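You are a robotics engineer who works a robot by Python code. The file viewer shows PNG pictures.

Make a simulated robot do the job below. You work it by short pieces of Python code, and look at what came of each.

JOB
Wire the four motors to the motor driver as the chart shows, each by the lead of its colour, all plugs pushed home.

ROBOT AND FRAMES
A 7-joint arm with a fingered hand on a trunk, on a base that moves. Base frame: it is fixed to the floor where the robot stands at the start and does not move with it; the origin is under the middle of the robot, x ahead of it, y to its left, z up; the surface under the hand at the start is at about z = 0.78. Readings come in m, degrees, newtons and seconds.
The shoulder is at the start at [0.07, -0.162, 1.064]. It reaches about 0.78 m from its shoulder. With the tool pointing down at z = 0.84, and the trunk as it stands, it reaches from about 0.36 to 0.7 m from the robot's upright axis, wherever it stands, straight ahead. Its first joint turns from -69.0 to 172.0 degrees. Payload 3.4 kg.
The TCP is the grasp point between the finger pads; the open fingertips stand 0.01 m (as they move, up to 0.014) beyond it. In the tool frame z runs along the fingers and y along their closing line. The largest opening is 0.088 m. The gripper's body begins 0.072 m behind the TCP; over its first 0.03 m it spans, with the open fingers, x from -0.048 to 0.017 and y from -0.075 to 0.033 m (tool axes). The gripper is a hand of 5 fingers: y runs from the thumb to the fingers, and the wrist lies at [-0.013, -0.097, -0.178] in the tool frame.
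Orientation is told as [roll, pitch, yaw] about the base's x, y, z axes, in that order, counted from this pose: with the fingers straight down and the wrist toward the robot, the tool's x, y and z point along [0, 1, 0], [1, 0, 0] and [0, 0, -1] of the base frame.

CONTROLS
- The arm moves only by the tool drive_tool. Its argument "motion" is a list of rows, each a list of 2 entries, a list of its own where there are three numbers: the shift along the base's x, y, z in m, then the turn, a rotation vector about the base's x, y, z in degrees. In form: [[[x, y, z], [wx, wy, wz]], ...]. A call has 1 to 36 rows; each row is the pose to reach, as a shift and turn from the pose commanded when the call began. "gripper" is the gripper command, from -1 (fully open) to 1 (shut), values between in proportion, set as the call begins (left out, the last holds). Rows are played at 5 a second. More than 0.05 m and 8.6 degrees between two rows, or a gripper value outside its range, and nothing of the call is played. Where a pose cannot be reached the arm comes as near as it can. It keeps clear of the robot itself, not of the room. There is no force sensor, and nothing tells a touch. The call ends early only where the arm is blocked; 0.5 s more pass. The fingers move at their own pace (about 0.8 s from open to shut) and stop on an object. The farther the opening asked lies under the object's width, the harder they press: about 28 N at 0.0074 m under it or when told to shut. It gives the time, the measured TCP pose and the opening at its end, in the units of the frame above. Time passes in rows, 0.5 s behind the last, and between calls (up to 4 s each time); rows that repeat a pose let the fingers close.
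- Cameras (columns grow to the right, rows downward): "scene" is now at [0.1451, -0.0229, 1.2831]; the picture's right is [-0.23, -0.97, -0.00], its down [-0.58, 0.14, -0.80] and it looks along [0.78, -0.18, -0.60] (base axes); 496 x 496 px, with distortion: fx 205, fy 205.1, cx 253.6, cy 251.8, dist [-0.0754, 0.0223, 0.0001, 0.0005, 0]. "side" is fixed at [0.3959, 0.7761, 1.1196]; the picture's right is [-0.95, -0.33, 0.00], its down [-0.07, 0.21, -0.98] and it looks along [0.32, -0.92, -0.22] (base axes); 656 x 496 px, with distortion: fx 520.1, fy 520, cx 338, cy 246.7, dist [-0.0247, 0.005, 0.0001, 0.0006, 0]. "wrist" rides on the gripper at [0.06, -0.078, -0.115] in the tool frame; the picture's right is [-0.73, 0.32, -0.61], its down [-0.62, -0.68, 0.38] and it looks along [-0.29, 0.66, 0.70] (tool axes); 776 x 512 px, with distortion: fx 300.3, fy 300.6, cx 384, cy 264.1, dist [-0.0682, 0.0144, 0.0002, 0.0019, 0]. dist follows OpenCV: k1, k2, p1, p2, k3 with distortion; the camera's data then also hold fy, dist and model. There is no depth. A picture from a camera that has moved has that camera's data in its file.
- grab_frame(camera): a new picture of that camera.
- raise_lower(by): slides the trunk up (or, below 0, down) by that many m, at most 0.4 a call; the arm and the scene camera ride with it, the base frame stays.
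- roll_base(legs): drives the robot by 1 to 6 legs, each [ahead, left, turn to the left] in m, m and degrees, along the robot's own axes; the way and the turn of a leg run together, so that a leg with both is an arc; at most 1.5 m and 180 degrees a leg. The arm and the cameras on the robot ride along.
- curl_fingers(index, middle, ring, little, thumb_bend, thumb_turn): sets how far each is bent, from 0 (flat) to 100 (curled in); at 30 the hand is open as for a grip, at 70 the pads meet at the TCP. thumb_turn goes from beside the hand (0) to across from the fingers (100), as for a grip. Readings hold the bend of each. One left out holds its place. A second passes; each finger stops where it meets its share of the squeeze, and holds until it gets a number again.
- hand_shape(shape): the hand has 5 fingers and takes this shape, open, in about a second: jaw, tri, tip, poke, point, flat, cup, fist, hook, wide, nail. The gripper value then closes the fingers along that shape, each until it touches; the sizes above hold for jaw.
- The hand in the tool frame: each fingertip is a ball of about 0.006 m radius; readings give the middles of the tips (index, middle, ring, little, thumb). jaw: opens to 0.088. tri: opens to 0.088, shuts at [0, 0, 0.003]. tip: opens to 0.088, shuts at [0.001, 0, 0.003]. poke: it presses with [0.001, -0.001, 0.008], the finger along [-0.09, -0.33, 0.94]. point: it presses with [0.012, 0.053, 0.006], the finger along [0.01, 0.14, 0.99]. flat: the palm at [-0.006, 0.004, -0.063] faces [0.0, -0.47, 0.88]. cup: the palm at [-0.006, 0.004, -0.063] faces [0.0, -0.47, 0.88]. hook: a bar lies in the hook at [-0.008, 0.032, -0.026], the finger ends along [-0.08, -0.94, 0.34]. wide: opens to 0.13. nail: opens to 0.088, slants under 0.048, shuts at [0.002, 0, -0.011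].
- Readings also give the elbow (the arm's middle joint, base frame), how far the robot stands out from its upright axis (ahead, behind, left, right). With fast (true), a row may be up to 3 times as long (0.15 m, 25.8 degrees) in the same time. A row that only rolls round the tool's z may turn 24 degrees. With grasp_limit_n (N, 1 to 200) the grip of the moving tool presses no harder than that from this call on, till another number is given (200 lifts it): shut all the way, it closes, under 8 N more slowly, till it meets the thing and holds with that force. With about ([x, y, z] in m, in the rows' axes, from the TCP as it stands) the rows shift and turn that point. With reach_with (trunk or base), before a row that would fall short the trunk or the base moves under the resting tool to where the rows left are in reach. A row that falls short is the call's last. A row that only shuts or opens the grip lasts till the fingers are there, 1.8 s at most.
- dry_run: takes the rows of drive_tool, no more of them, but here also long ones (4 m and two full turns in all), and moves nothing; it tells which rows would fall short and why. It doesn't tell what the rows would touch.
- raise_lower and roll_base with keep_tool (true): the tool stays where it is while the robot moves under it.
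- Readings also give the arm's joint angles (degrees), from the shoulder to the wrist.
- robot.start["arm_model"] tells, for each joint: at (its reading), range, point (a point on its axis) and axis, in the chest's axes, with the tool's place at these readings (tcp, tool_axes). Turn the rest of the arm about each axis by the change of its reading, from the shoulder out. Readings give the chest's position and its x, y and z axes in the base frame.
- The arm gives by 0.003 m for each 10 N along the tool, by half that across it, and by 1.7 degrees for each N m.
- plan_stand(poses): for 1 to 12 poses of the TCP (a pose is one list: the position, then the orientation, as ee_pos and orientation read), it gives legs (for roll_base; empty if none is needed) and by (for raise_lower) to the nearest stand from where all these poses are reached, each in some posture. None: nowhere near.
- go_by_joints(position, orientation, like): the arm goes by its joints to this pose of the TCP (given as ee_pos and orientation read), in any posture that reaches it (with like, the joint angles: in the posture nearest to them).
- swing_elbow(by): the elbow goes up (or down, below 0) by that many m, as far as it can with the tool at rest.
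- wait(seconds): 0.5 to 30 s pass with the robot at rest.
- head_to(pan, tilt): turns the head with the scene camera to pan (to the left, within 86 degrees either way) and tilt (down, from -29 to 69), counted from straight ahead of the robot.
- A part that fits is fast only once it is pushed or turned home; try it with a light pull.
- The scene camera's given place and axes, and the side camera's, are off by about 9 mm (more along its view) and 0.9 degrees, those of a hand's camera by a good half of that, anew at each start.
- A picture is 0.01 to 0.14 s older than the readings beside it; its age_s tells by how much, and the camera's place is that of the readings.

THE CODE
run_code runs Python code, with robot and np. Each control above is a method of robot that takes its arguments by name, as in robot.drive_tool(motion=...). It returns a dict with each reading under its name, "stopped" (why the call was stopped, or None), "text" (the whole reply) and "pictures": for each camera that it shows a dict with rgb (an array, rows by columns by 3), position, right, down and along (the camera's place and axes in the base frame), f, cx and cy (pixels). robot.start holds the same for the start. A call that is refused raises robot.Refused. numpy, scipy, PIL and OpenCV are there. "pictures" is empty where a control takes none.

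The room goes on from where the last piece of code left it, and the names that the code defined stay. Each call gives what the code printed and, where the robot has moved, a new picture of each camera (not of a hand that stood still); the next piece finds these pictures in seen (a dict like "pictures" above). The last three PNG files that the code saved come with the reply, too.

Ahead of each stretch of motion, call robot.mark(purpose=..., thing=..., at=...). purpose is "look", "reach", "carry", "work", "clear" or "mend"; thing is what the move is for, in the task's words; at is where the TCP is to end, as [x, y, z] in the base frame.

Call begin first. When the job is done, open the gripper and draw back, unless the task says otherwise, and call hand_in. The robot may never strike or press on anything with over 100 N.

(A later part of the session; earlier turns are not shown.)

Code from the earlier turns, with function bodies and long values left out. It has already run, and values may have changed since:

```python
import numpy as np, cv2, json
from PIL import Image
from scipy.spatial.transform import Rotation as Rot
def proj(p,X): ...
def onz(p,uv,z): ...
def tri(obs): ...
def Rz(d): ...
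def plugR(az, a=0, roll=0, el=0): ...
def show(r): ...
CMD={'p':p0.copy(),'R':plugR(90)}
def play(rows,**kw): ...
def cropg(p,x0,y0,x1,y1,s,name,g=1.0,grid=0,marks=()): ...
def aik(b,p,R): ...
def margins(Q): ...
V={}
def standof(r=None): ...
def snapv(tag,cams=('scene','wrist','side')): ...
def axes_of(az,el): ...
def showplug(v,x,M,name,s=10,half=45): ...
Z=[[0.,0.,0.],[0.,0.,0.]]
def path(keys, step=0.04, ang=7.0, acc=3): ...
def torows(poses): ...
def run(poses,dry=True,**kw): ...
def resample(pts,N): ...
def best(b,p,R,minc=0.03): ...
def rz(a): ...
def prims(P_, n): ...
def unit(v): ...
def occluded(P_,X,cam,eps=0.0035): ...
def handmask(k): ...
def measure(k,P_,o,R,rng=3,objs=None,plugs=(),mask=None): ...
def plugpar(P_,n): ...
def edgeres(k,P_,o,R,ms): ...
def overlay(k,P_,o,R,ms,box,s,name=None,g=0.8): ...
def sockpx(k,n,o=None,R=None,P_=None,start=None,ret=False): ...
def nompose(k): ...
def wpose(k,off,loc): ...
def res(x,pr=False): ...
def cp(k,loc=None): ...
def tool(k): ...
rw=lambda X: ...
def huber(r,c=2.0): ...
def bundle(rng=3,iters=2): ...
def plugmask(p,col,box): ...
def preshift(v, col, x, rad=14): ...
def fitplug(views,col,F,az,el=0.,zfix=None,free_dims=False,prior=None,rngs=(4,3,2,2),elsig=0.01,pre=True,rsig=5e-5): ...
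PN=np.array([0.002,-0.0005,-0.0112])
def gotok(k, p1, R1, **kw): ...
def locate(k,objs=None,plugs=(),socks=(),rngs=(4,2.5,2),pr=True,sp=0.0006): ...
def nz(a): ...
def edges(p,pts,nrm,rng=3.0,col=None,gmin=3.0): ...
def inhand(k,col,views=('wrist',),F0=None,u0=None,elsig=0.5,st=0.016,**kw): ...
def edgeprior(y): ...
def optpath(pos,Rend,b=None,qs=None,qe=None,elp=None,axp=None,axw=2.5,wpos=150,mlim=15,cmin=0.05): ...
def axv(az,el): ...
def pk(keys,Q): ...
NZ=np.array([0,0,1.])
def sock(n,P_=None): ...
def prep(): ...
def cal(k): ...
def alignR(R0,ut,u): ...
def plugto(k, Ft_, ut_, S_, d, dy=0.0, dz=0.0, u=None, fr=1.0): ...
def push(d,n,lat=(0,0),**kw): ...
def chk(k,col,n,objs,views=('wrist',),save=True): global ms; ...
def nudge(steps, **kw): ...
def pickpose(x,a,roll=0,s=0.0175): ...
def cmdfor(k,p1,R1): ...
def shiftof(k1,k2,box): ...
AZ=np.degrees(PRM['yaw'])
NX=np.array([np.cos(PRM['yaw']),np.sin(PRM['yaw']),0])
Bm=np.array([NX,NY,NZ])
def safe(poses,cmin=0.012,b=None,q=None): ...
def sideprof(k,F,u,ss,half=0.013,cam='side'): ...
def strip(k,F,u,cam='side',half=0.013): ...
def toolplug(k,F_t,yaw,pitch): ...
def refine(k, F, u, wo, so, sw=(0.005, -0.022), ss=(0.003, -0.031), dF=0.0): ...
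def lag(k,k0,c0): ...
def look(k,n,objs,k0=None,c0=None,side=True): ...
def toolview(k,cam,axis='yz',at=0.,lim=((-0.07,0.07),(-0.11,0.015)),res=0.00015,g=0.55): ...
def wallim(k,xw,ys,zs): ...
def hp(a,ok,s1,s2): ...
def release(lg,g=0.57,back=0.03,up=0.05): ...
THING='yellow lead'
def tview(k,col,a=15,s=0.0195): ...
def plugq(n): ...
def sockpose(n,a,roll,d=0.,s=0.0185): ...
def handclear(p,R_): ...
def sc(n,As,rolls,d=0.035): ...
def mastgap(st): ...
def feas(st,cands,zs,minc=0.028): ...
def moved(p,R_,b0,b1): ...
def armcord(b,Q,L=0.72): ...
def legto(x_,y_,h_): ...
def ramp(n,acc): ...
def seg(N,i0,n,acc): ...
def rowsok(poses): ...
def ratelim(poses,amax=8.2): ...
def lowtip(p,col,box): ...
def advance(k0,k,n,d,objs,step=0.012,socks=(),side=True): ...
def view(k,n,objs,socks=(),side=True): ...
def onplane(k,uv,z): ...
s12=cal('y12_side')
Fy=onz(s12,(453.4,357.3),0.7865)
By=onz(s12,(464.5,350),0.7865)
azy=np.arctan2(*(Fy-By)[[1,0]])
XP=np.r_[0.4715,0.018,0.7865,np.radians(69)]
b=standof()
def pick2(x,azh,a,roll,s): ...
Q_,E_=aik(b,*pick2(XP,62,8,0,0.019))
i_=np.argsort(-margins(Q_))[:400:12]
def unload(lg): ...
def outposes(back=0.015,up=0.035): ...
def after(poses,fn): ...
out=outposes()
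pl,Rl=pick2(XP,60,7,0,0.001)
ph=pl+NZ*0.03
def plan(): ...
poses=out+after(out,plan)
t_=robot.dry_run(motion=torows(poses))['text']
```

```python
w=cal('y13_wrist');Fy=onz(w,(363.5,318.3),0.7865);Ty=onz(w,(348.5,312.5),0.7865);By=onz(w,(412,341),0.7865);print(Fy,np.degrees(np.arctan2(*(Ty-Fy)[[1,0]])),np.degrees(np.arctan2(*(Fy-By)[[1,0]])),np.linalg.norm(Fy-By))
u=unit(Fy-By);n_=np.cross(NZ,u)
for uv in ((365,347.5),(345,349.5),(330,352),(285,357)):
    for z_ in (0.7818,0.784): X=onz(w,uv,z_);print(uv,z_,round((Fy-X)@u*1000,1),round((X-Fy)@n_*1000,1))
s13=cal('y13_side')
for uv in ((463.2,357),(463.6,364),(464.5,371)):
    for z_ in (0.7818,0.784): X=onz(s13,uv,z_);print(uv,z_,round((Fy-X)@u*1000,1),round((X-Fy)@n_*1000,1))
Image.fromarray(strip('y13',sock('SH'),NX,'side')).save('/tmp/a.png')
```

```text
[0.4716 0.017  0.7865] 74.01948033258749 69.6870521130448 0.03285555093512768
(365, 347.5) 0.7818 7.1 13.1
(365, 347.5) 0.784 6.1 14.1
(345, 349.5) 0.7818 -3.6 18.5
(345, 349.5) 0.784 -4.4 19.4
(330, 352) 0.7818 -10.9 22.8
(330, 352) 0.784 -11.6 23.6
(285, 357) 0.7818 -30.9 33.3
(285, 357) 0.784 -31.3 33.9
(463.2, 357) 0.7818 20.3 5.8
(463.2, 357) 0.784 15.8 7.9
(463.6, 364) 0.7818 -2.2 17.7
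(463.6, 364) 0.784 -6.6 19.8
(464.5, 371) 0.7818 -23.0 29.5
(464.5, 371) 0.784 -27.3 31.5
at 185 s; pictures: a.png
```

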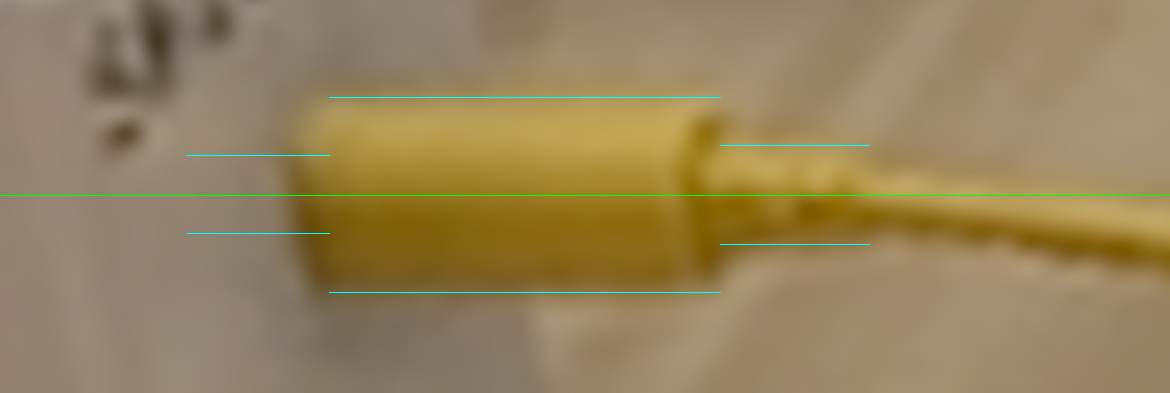

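```python
u=axes_of(np.radians(70),0)[0];n_=np.cross(NZ,u);Cc=Fy-u*0.018;Tt=np.array([0.002,-0.0158,-0.0111]);Ta=Fy+u*0.0055+n_*0.0108+NZ*0.002
def arcpose(f,dz=0.):
    R_=plugR(60-45*f,7+3*f,0);T_=Cc+Rz(-60*f)@(Ta-Cc);return cmdfor('y13',T_-R_@Tt+NZ*dz,R_)
poses=[arcpose(0,0.017),arcpose(0,0.006),arcpose(0,0.0)]+[arcpose(f) for f in ramp(8,2)];print(rowsok(poses),poses[0][0]-CMD['p'])
robot.mark(purpose='mend',thing=THING,at=[float(v) for v in poses[-1][0]])
r=run(poses);show(r);snapv('y14');ms=locate('y14',['SH','DRV'])
cropg(V['y14_wrist'],330,230,480,380,6,'/tmp/a.png',0.8,20);cropg(V['y14_side'],420,320,500,400,12,'/tmp/b.png',0.7,10);
```

```text
(np.float64(0.0132419569208327), np.float64(7.516624436808245)) [ 0.0061  0.0021 -0.0116]
stopped None
time_s 188.0
ee_pos [0.4932, -0.001, 0.7769]
orientation [10.3, 0.0, -75.4]
gripper_width 0.019
bend [71.0, 93.0, 95.0, 96.0, 50.0, 100.0]
fingertips [[0.0023, 0.0153, -0.0103], [-0.0069, -0.0032, -0.0396], [-0.0206, -0.0068, -0.0459], [-0.031, -0.0072, -0.0516], [0.0021, -0.0158, -0.0111]]
joint angles [34.5, 13.3, -121.3, 50.2, -130.4, 68.6, 16.4]
elbow [0.458, -0.0304, 1.1846]
robot x, y, heading [0.1446, -0.0202, 40.1]
chest position [0.1489, -0.0195, 1.4462]
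locate y14_wrist [-0.14  1.14 -0.27] [-0.03  0.07  0.09] sd [0.29 0.14 0.25] n 92 med 0.27
at 188 s; pictures: scene, wrist, side, a.png, b.png
```

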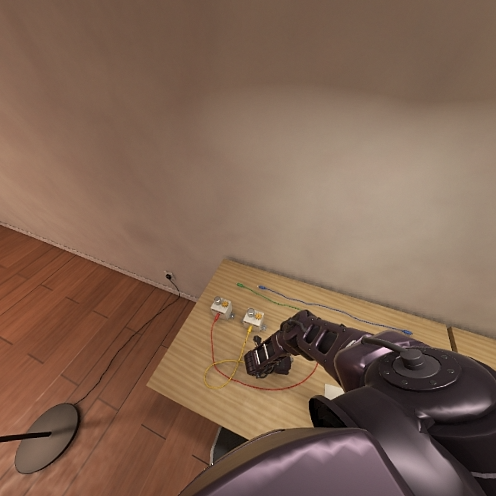

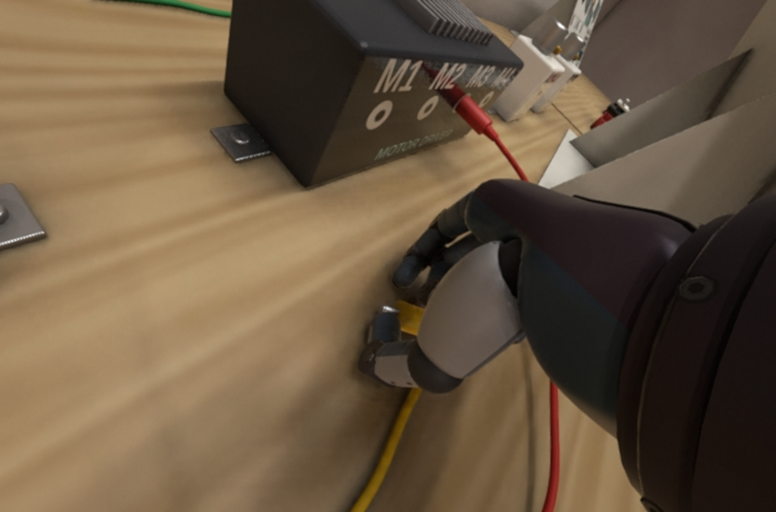

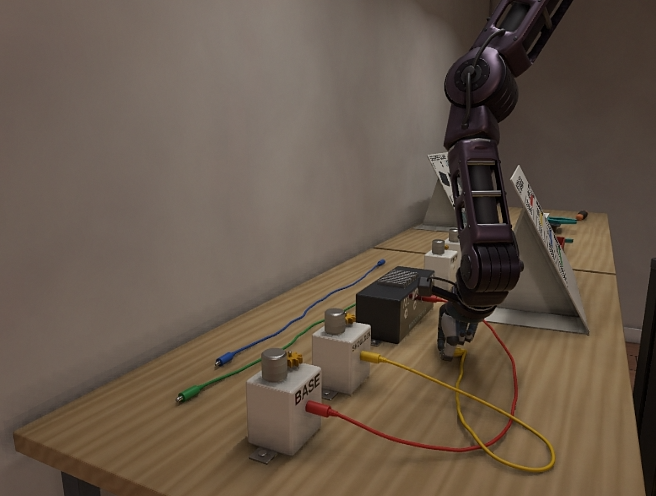

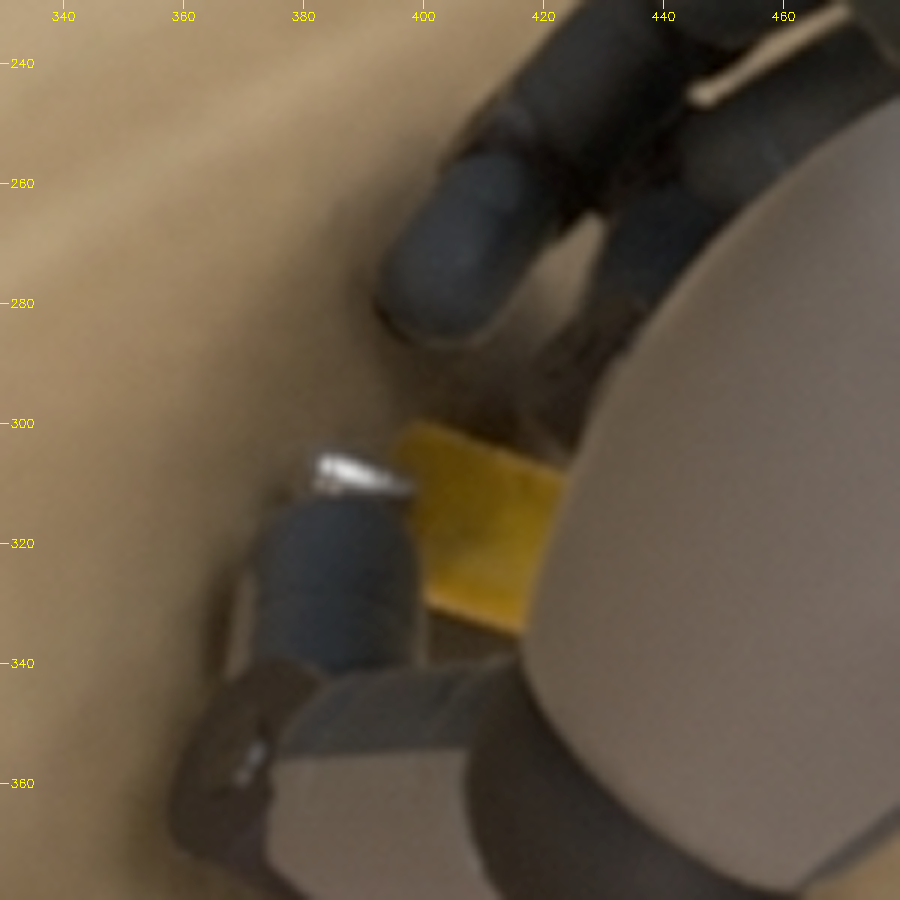

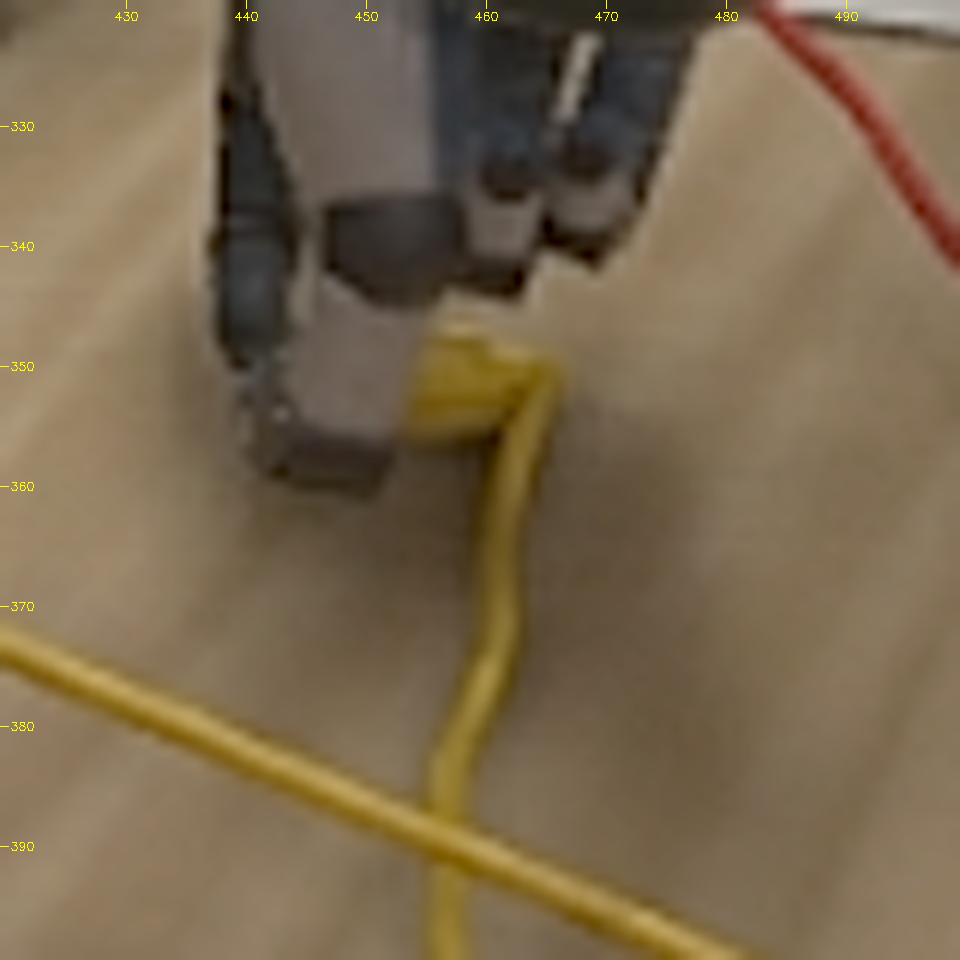

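```python
w=cal('y14_wrist');s14=cal('y14_side')
Fy=onz(w,(398.5,311.8),0.7865);Ty=onz(w,(381.5,307),0.7865);By=onz(s14,(464.5,350.3),0.7865);My=onz(w,(420,321.5),0.7865)
print(Fy,By,np.degrees(np.arctan2(*(Ty-Fy)[[1,0]])),np.degrees(np.arctan2(*(Fy-By)[[1,0]])),np.linalg.norm(Fy-By))
for e in (((399,299.8),(423,308.5)),((401,329.7),(416,335))):
    a_,b_=[onz(w,uv,0.7865) for uv in e];print(np.degrees(np.arctan2(*(a_-b_)[[1,0]])))
print([onz(s14,uv,0.783).round(4) for uv in ((462,359),(461.5,371))])
x,M,rm=fitplug(['y14_wrist'],'yellow',Fy,np.radians(28),zfix=0.7865,pre=False,rngs=(2,2));print(x[:3],np.degrees(x[3]),rm)
showplug('y14_wrist',x,M[0],'/tmp/a.png',s=8);showplug('y14_side',x,None,'/tmp/b.png',s=16,half=18);
```

```text
[0.4864 0.0028 0.7865] [ 0.459  -0.0157  0.7865] 33.417159043738955 34.03283871107385 0.033009648702425926
29.85803925098098
28.33339914451012
[array([0.4598, 0.0107, 0.783 ]), array([0.4558, 0.0529, 0.783 ])]
[0.4873 0.0046 0.7865] 28.995299551841892 [0.08]
at 188 s; pictures: a.png, b.png
```

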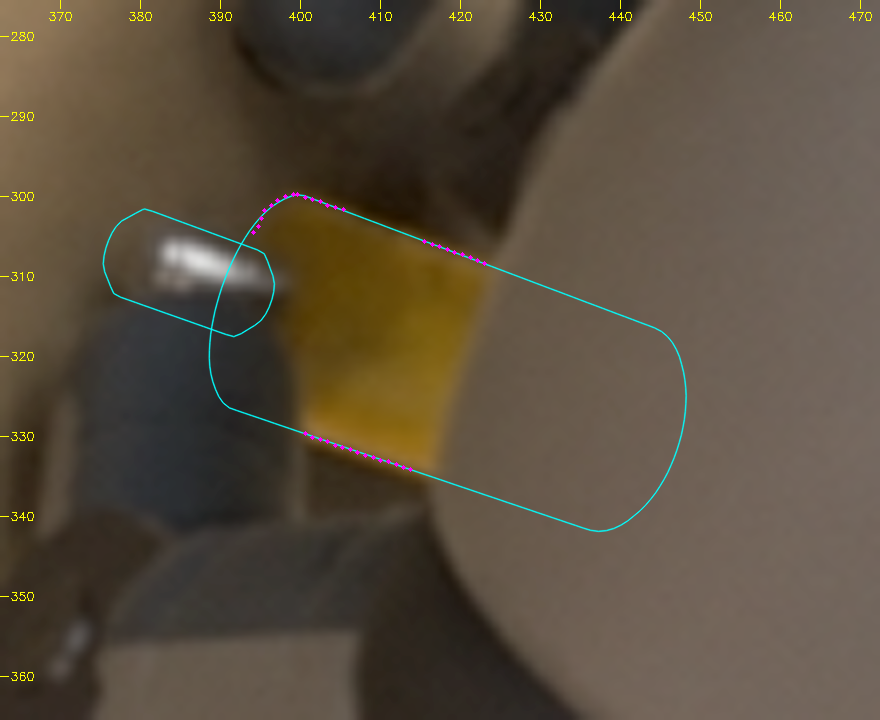

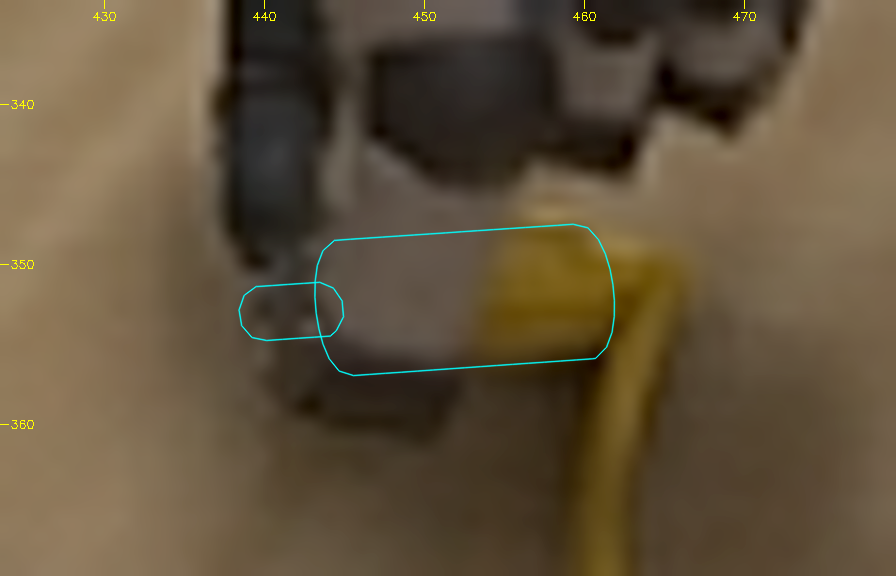

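```python
u=axes_of(np.radians(30),0)[0];J_=np.array([0.4868,0.004,0.7865])-u*0.035;t14,R14=tool('y14');Ta=t14+R14@Tt
def arcpose(f):
    R_=plugR(15-7*f,10+3*f,0);T_=J_+Rz(-22*f)@(Ta-J_);return cmdfor('y14',T_-R_@Tt,R_)
u=axes_of(np.radians(8),0)[0];XP=np.r_[J_+u*0.035,np.radians(8)]
def at(s,dz): p_,R_=pickpose(XP,13,0,s);return cmdfor('y14',p_+NZ*dz,R_)
poses=[arcpose(f) for f in (0.25,0.65,1.0)]+[at(-0.003,0.002),at(0.005,0.002),at(0.014,0.0015),at(0.019,0.0005)];print(rowsok(poses))
robot.mark(purpose='reach',thing=THING,at=[float(v) for v in poses[-1][0]])
r=run(poses);show(r)
x,F_,u_=tview('y15','yellow',13,0.019);cropg(V['y15_side'],420,320,500,400,12,'/tmp/b.png',0.7,10);
```

```text
(np.float64(0.009013878188659875), np.float64(3.0462622018514587))
stopped None
time_s 189.8
ee_pos [0.4731, -0.0121, 0.7761]
orientation [13.2, -0.1, -81.7]
gripper_width 0.019
bend [71.0, 93.0, 95.0, 96.0, 50.0, 100.0]
fingertips [[0.0023, 0.0153, -0.0103], [-0.0069, -0.0032, -0.0396], [-0.0206, -0.0068, -0.0459], [-0.031, -0.0072, -0.0516], [0.0021, -0.0158, -0.0111]]
joint angles [32.5, 13.2, -120.3, 51.5, -130.9, 70.5, 24.8]
elbow [0.4507, -0.034, 1.1805]
robot x, y, heading [0.1446, -0.0202, 40.1]
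chest position [0.1476, -0.0183, 1.4463]
y15 ('wrist',) F [ 0.4893 -0.0073  0.7865] az,el [5.3 0.1] | tool F [ 0.0188 -0.0019 -0.0062] yaw,pitch [ 3. 13.] pinch at 0.0167 [-0.0027 -0.0099] [0.17] r 0.00639
at 190 s; pictures: scene, wrist, side, a.png, b.png
```

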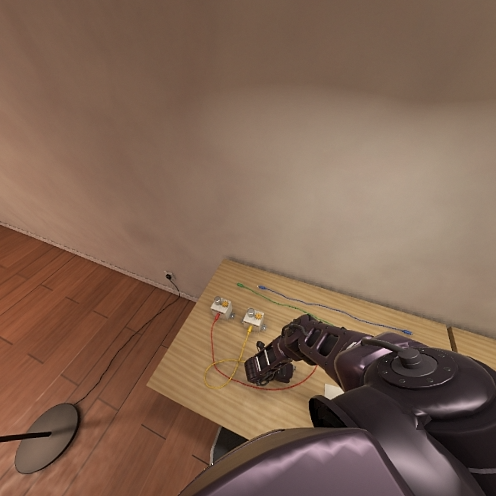

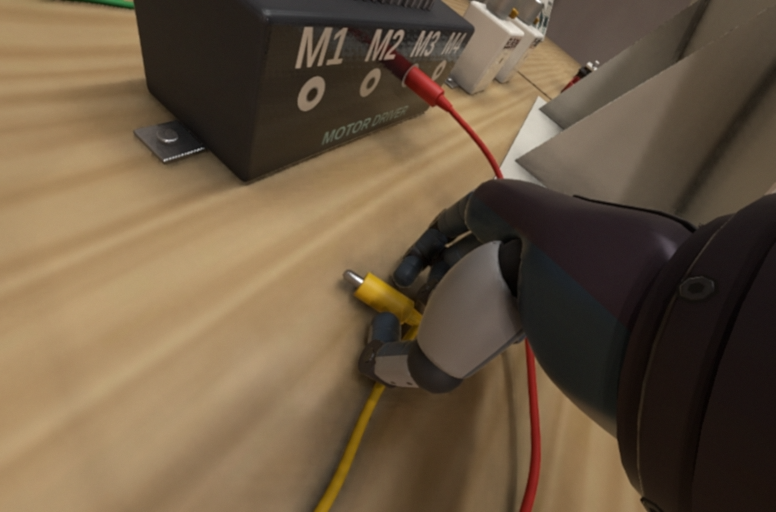

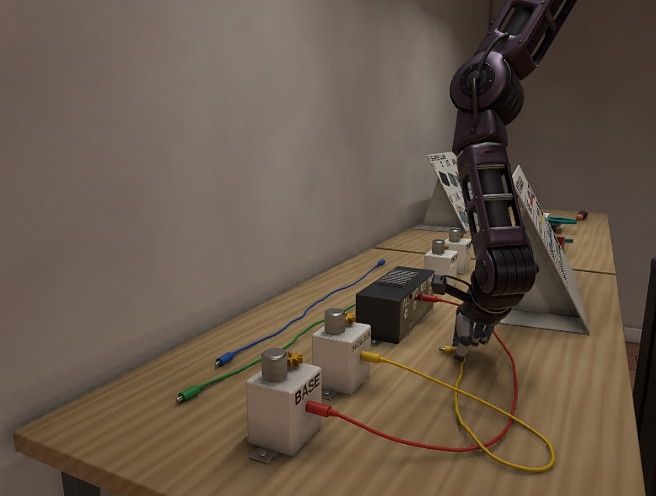

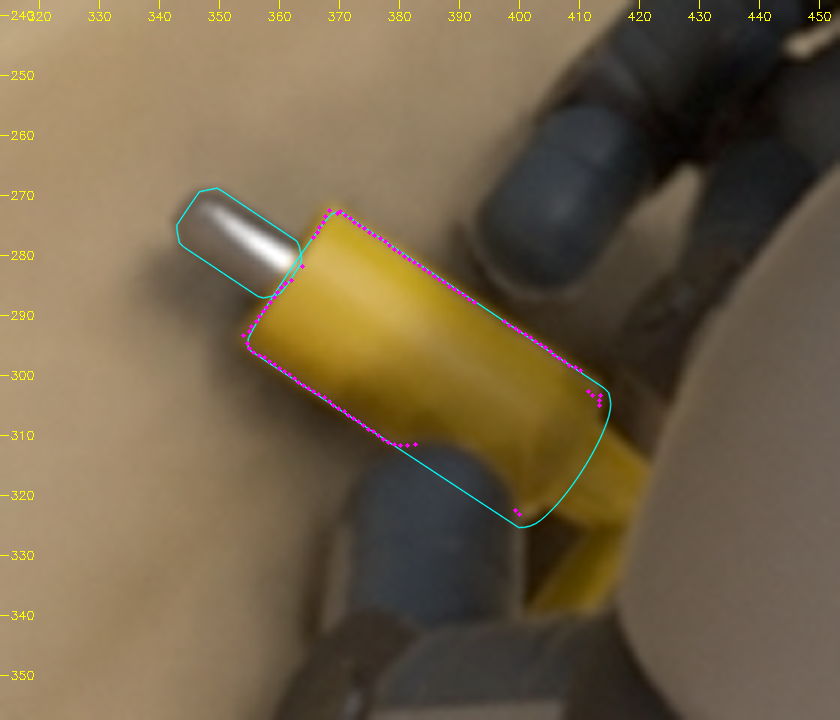

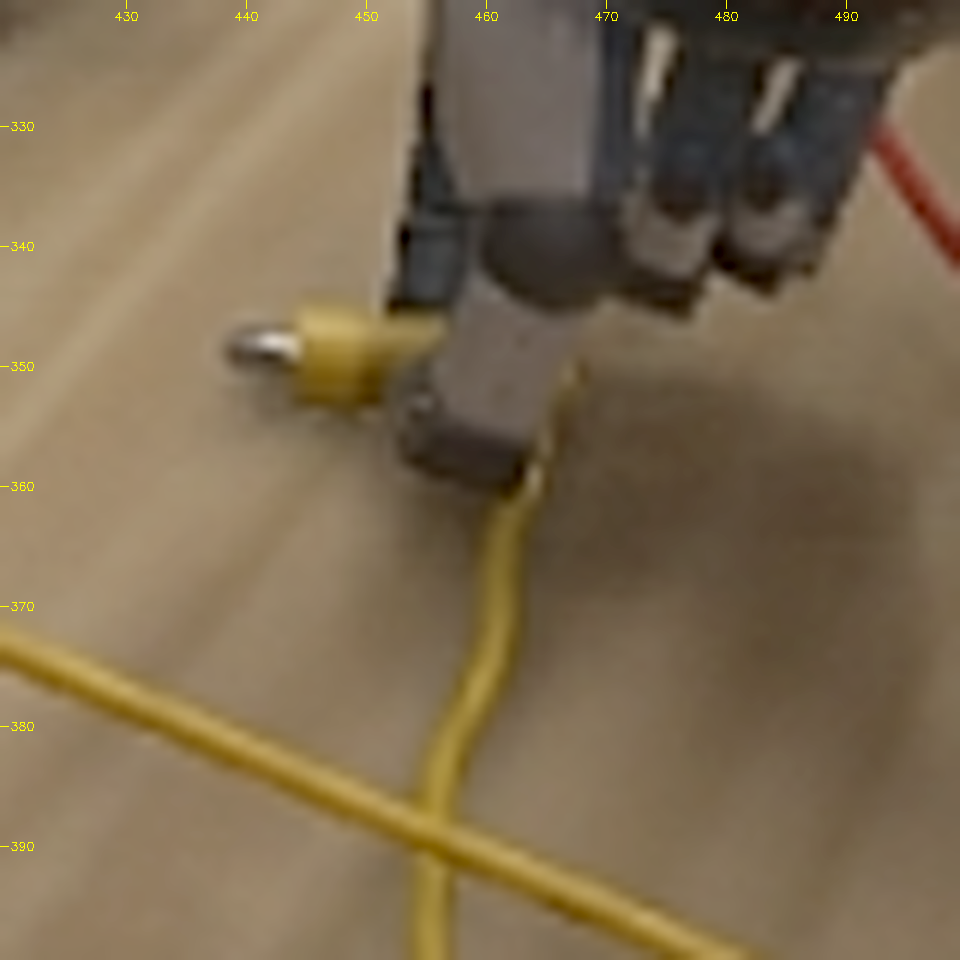

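```python
XP=np.r_[x[:3],x[3]];pg,Rg=pickpose(XP,13,0,0.0185);pg[2]-=0.0016;pg+=Rg[:,1]*0.0006;pc,Rc=cmdfor('y15',pg,Rg);print(pc-CMD['p'])
r=play(torows([(pc,Rc)]))
r=play([Z],gripper=1,grasp_limit_n=5);print(r['gripper_width'],r['fingertips'][0],r['fingertips'][4])
UP=unit([np.cos(np.radians(11)),0,np.sin(np.radians(11))]);Ft=np.array([0.0025,-0.0012,-0.0106])+UP*0.0185
S=sock('M1');R=alignR(plugR(AZ,11,15),UP,NX);p=S-NX*0.038-R@Ft
pA,RA=CMD['p'].copy(),CMD['R'].copy();lift=[(pA+NZ*0.008*i,RA) for i in (1,2)]
poses=lift+after(lift,lambda:path([(pA+(p-pA)*[0.3,0.3,0.8],Rot.from_matrix([RA,RA,R]).mean().as_matrix()),(p,R)],step=0.018,ang=6,acc=1));print(len(poses))
if 0.004<r['gripper_width']<0.016 and safe(poses):
    robot.mark(purpose='carry',thing=THING,at=[float(v) for v in p])
    r=run(poses,grasp_limit_n=11);show(r)
    F,u=view('y16','M1',['DRV','SH'],socks=('M1','M2'))
```

```text
[-0.0013  0.0016 -0.0027]
0.012 [0.0029, 0.0102, -0.0103] [0.0027, -0.0119, -0.0108]
6
chart clearance (0.117, 'fore', 5) end q [  41.   33. -121.   77. -133.   58.   41.]
stopped None
time_s 193.0
ee_pos [0.5074, -0.0414, 0.8152]
orientation [10.9, 15.0, -96.8]
gripper_width 0.0096
bend [74.0, 99.0, 100.0, 100.0, 50.0, 100.0]
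fingertips [[0.0022, 0.0088, -0.0111], [-0.0067, -0.0026, -0.0474], [-0.0207, -0.0056, -0.053], [-0.0305, -0.0061, -0.0574], [0.0027, -0.0119, -0.0108]]
joint angles [38.5, 34.8, -115.4, 78.0, -135.4, 61.4, 38.0]
elbow [0.5248, -0.1179, 1.226]
robot x, y, heading [0.1446, -0.0202, 40.1]
chest position [0.1476, -0.0212, 1.4448]
locate y16_wrist [-0.37  0.12  0.49] [-0.01  0.    0.01] sd [0.18 0.12 0.12] n 86 med 0.23
rel [-37.7  -1.4   1.8] az,el [-6.6 -0.1]
at 193 s; pictures: scene, wrist, side, a.png
```

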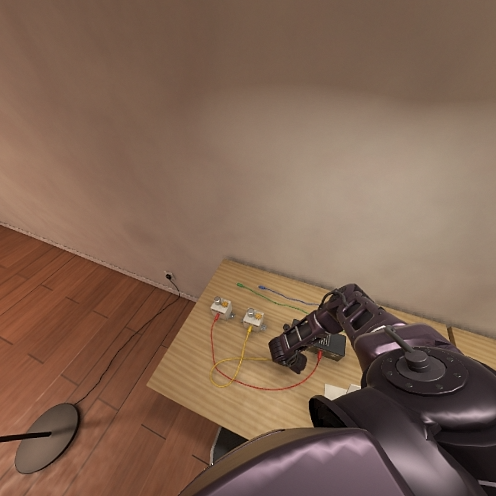

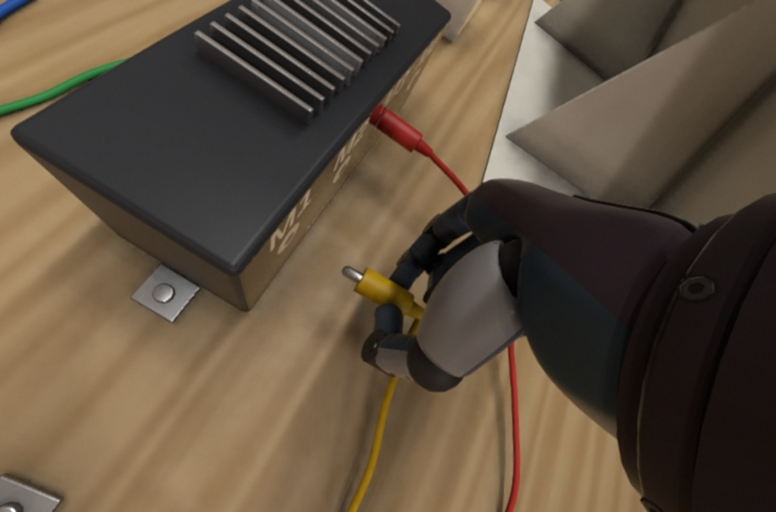

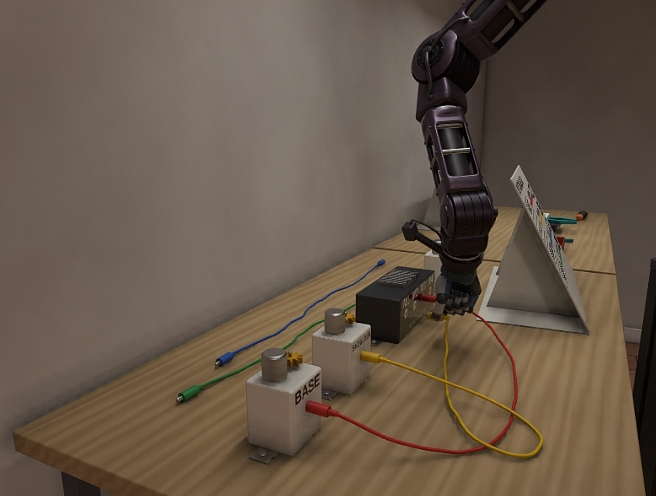

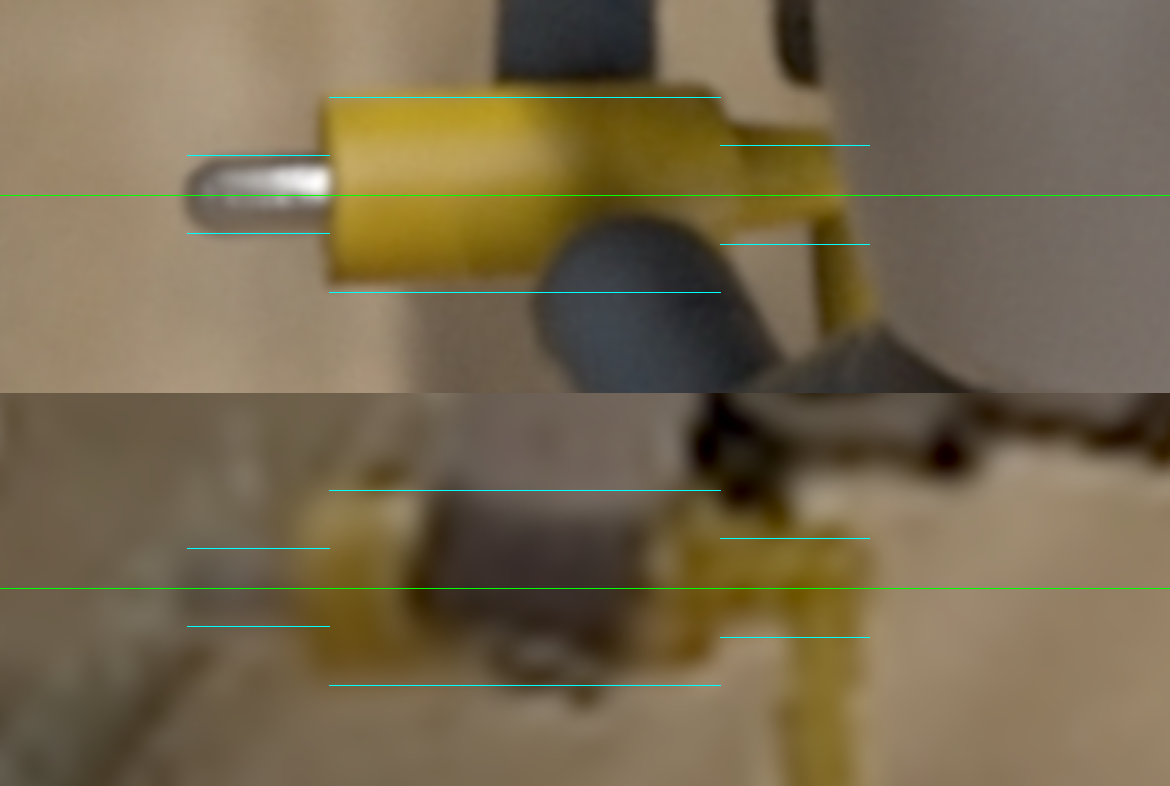

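```python
F,u,Ft,UP=refine('y16',F,u,(0.15,1.1),(0.15,1.3),dF=0.1);print('rel',Bm@(F-S))
F,u=advance('y16','y17','M1',0.013,['DRV','SH'])
```

```text
az,el [-5.1 -1.6] yaw,pitch [-1.1 12.8] pinch 0.0188 [-0.0006 -0.0114]
rel [-0.0376 -0.0017  0.002 ]
chart clearance (0.113, 'fore', 0) end q [  40.   34. -117.   73. -133.   59.   37.]
[38.9, 34.8, -114.6, 73.7, -134.0, 59.6, 35.5] 0.0096
locate y17_wrist [-0.15  0.29  0.47] [ 0.07 -0.01  0.09] sd [0.13 0.11 0.12] n 121 med 0.33
rel [-12.4  -0.4  -0.5] az,el [-6.1 -0.1]
at 194 s; pictures: scene, wrist, side, a.png
```

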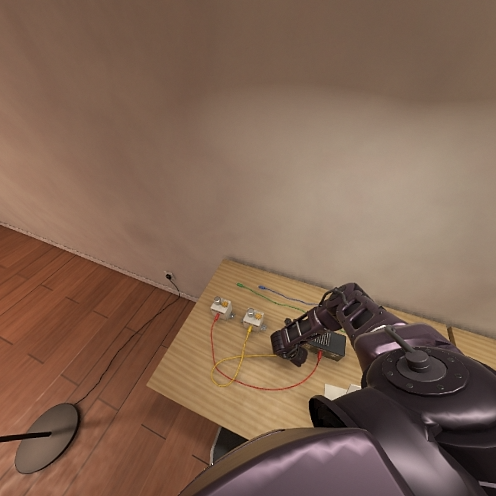

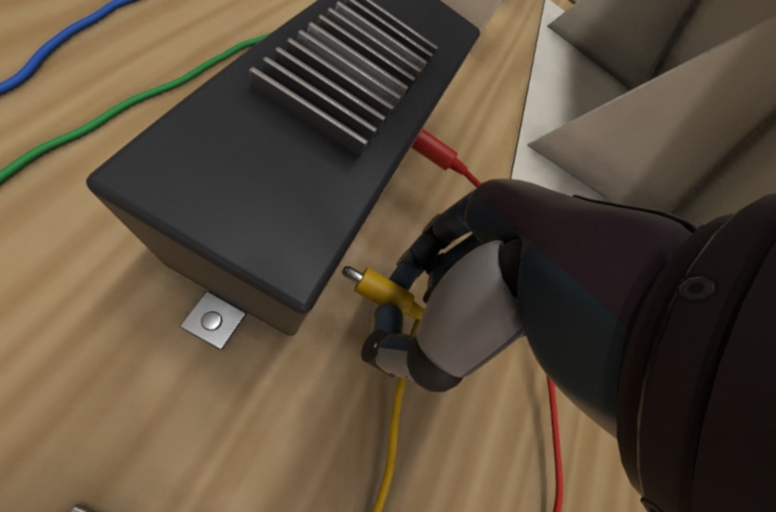

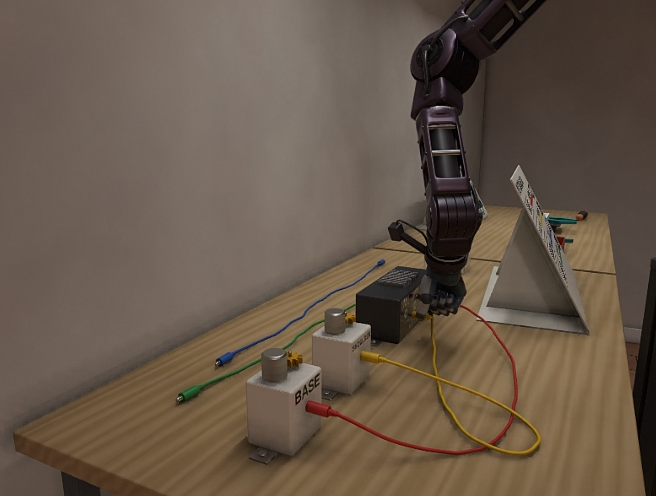

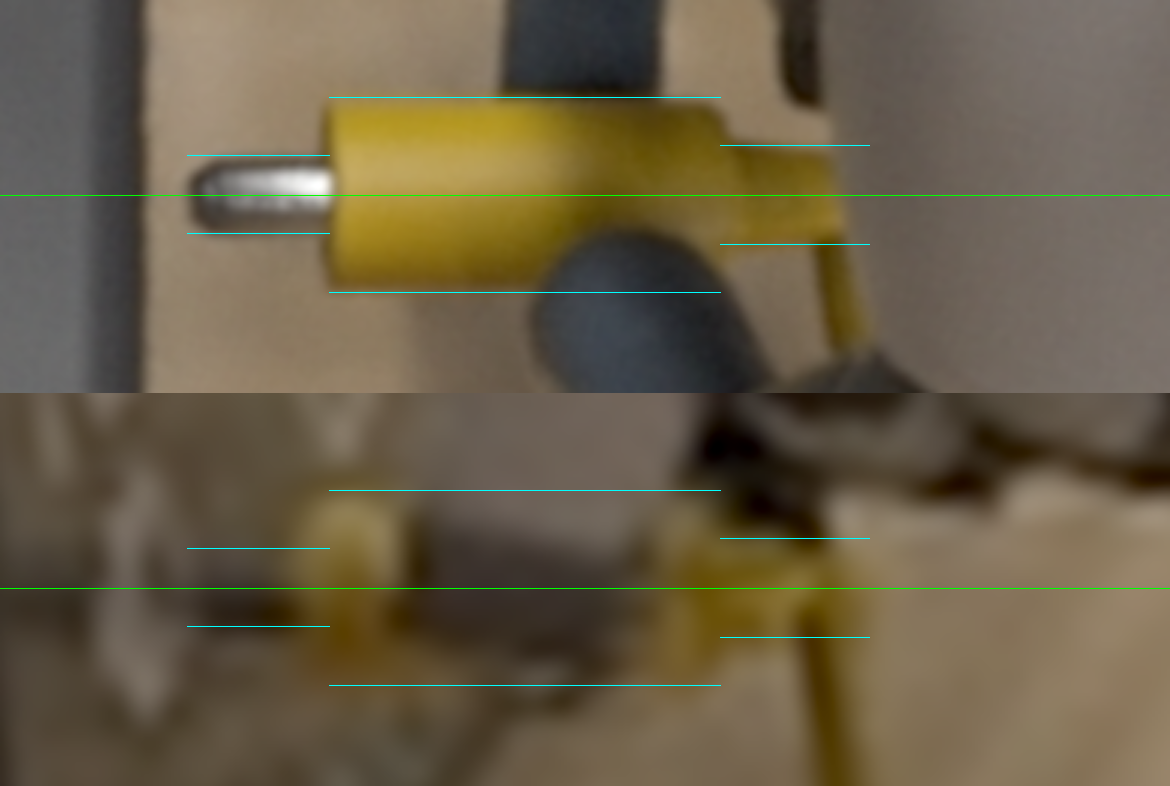

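```python
def enter(k0,k,n,objs,dy=0.0,dz=0.0,side=True):
    S_=sock(n);poses=[plugto(k0,Ft,UP,S_,d,dy=dy,dz=dz) for d in (0.011,0.009,0.007,0.0055)]
    robot.mark(purpose='work',thing=THING,at=[float(v) for v in plugto(k0,Ft,UP,S_,0)[0]])
    c0=CMD['p'].copy();r=run(poses);look(k,n,objs,k0,c0,side)
enter('y17','y18','M1',['DRV','SH'],dy=0.0001,dz=-0.0001)
```

```text
locate y18_wrist [ 0.06 -0.12  0.73] [0.11 0.   0.08] sd [0.14 0.11 0.12] n 122 med 0.38
rigid front rel [-6.6  0.9 -1.1] tips [[0.0022, 0.0088, -0.0111], [0.0027, -0.0119, -0.0108]] 0.0086
lag [ 1.1 -0.9  1. ]
at 196 s; pictures: scene, wrist, side, a.png
```

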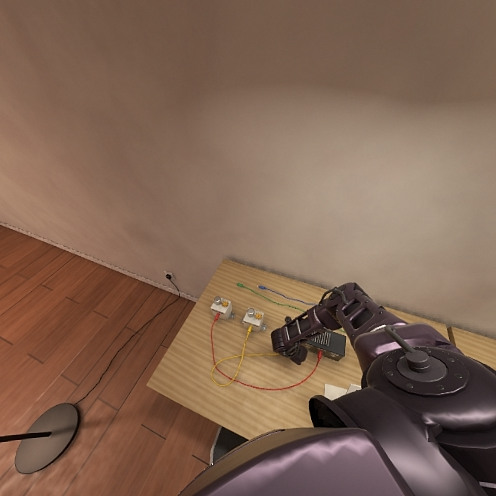

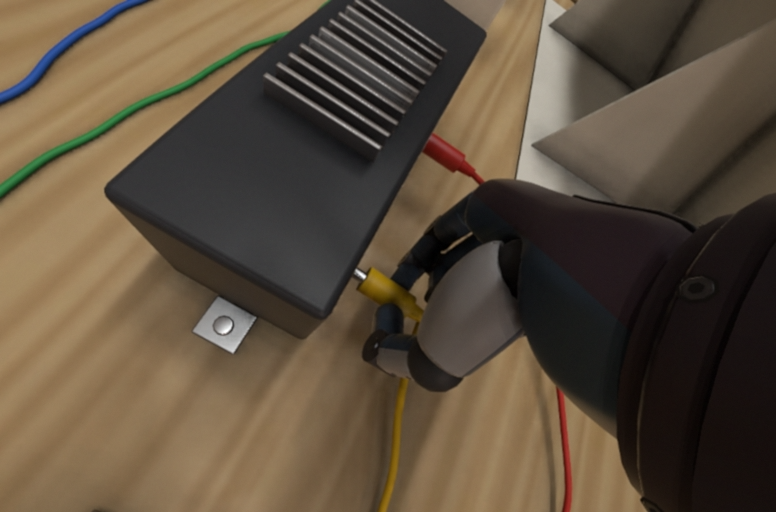

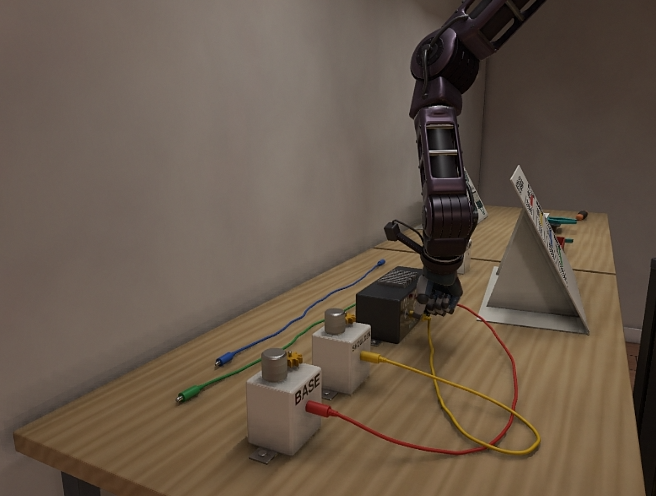

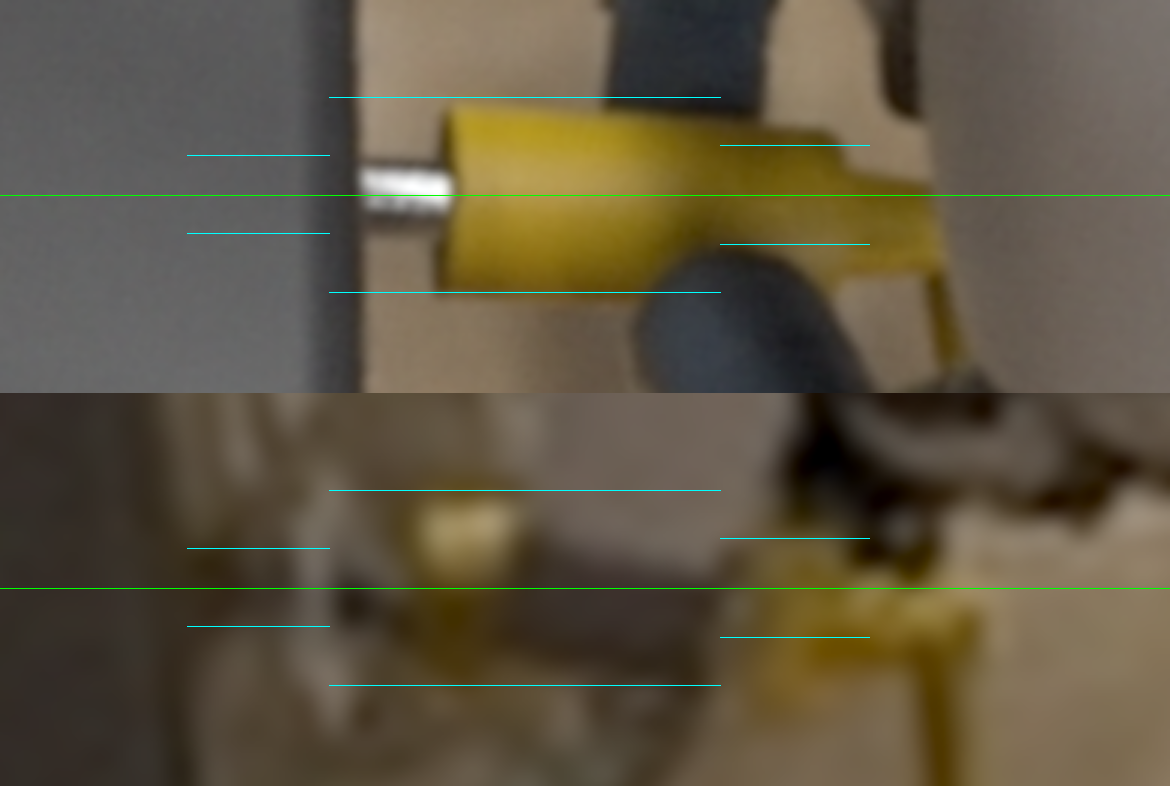

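```python
c0=CMD['p'].copy()
r=nudge([(0.5,-0.2,0.8,0,0),(3,0.2,1.1,-0.7,0),(5.6,0.7,1.1,-1.4,0),(8,1.0,1.0,-2,0),(10.2,1.0,1.0,-2,0),(12.4,1.1,1.0,-2,0)],grasp_limit_n=20)
look('y19','M1',['DRV','SH'],'y18',c0)
```

```text
locate y19_wrist [ 0.77 -0.1   1.46] [ 0.05 -0.01  0.05] sd [0.15 0.11 0.13] n 124 med 0.44
rigid front rel [2.  0.3 0.3] tips [[0.0022, 0.0088, -0.0111], [0.0006, -0.0103, -0.0125]] 0.0079
lag [ 3.7  1.2 -0.5]
at 197 s; pictures: scene, wrist, side, a.png
```

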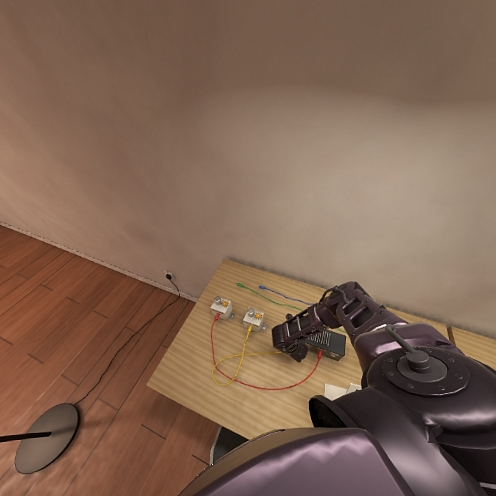

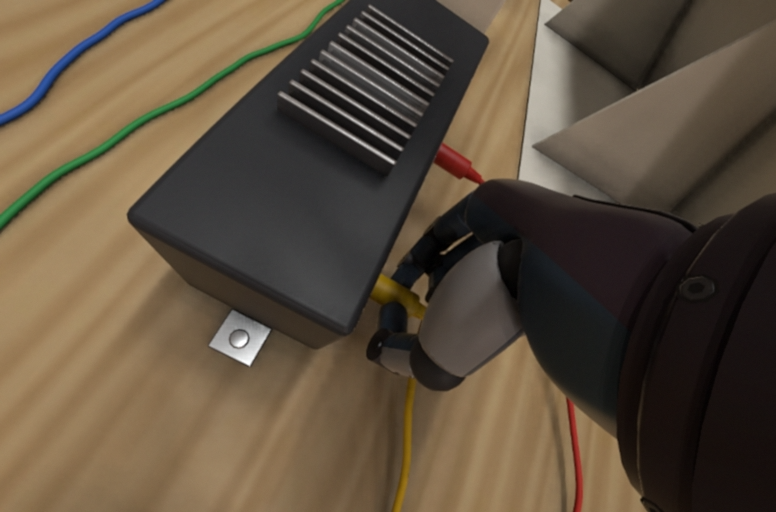

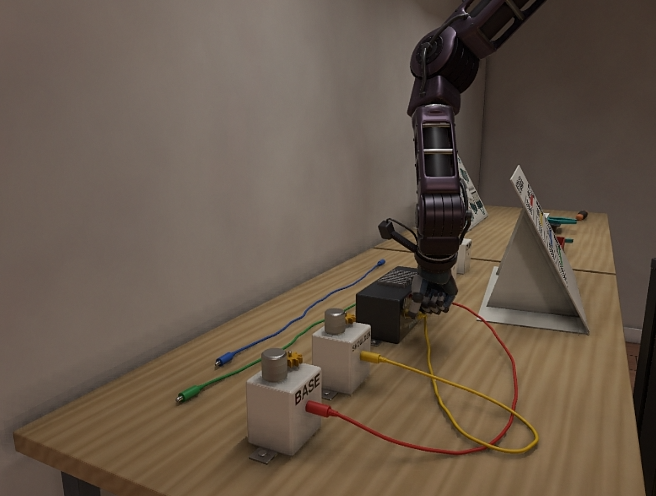

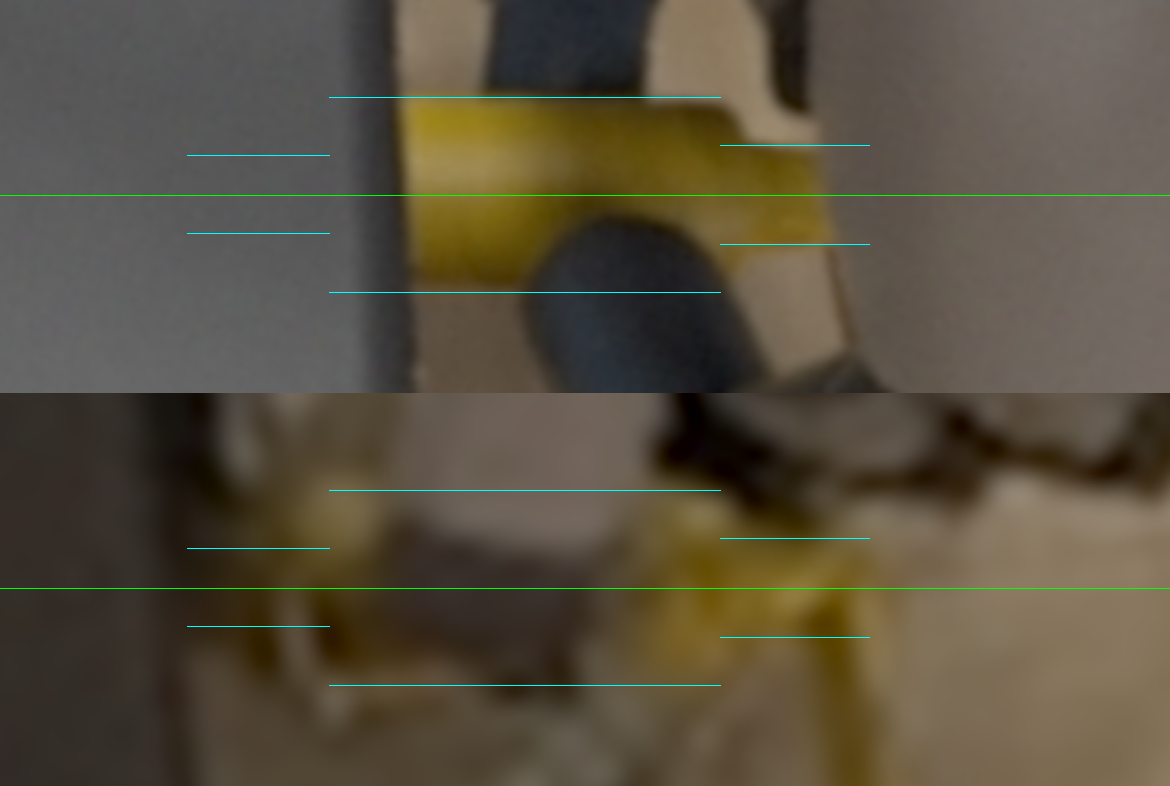

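```python
c0=CMD['p'].copy()
r=nudge([(2.8,0.8,-0.2,0,0)])
look('y20','M1',['DRV','SH'],'y19',c0)
Image.fromarray(np.vstack([strip(k,S,NX,'wrist') for k in ('y19','y20')])).save('/tmp/a.png')
b=standof()
for n in ('bL','gL'):
  XB=plugq(n);print(n,XB[:3],np.degrees(XB[3]))
  for cz in (1.1,1.15,1.2,1.25,1.3,1.35):
    print(cz,[(a_,(lambda bb:None if bb is None else (round(bb[0]),float(round(bb[3],2)),bb[1].round(0).astype(int).tolist()))(best((*b[:3],cz),*pickpose(XB,a_,0,0.02)))) for a_ in (0,12)])
```

```text
locate y20_wrist [ 0.12 -0.11  1.05] [0.07 0.01 0.04] sd [0.15 0.11 0.13] n 125 med 0.44
rigid front rel [2.6 0.5 0.1] tips [[0.0022, 0.0088, -0.0111], [0.0006, -0.0103, -0.0125]] 0.0078
lag [2.2 0.6 0. ]
bL [0.799  0.1556 0.7866] 83.60353077214015
1.1 [(0, (21, 0.04, [91, 40, -123, 77, -125, 60, -76])), (12, (20, 0.03, [92, 45, -127, 83, -132, 49, -63]))]
1.15 [(0, (25, 0.07, [83, 37, -121, 70, -128, 56, -74])), (12, (26, 0.06, [81, 44, -119, 76, -138, 47, -63]))]
1.2 [(0, (29, 0.09, [73, 34, -115, 60, -133, 52, -76])), (12, (24, 0.09, [75, 39, -122, 67, -140, 41, -59]))]
1.25 [(0, (31, 0.12, [65, 28, -113, 46, -133, 46, -78])), (12, (23, 0.12, [68, 32, -124, 54, -140, 34, -56]))]
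1.3 [(0, None), (12, (29, 0.14, [57, 23, -117, 31, -135, 25, -66]))]
1.35 [(0, None), (12, None)]
gL [0.7875 0.2636 0.7866] 77.97628320719073
1.1 [(0, (19, 0.07, [87, 17, -125, 51, -110, 62, -78])), (12, (24, 0.06, [86, 26, -119, 64, -124, 57, -64]))]
1.15 [(0, (23, 0.09, [79, 13, -124, 40, -111, 57, -80])), (12, (29, 0.08, [79, 23, -118, 55, -126, 52, -64]))]
1.2 [(0, None), (12, (34, 0.11, [70, 18, -113, 42, -129, 47, -68]))]
1.25 [(0, None), (12, None)]
1.3 [(0, None), (12, None)]
1.35 [(0, None), (12, None)]
at 198 s; pictures: scene, wrist, side, a.png
```

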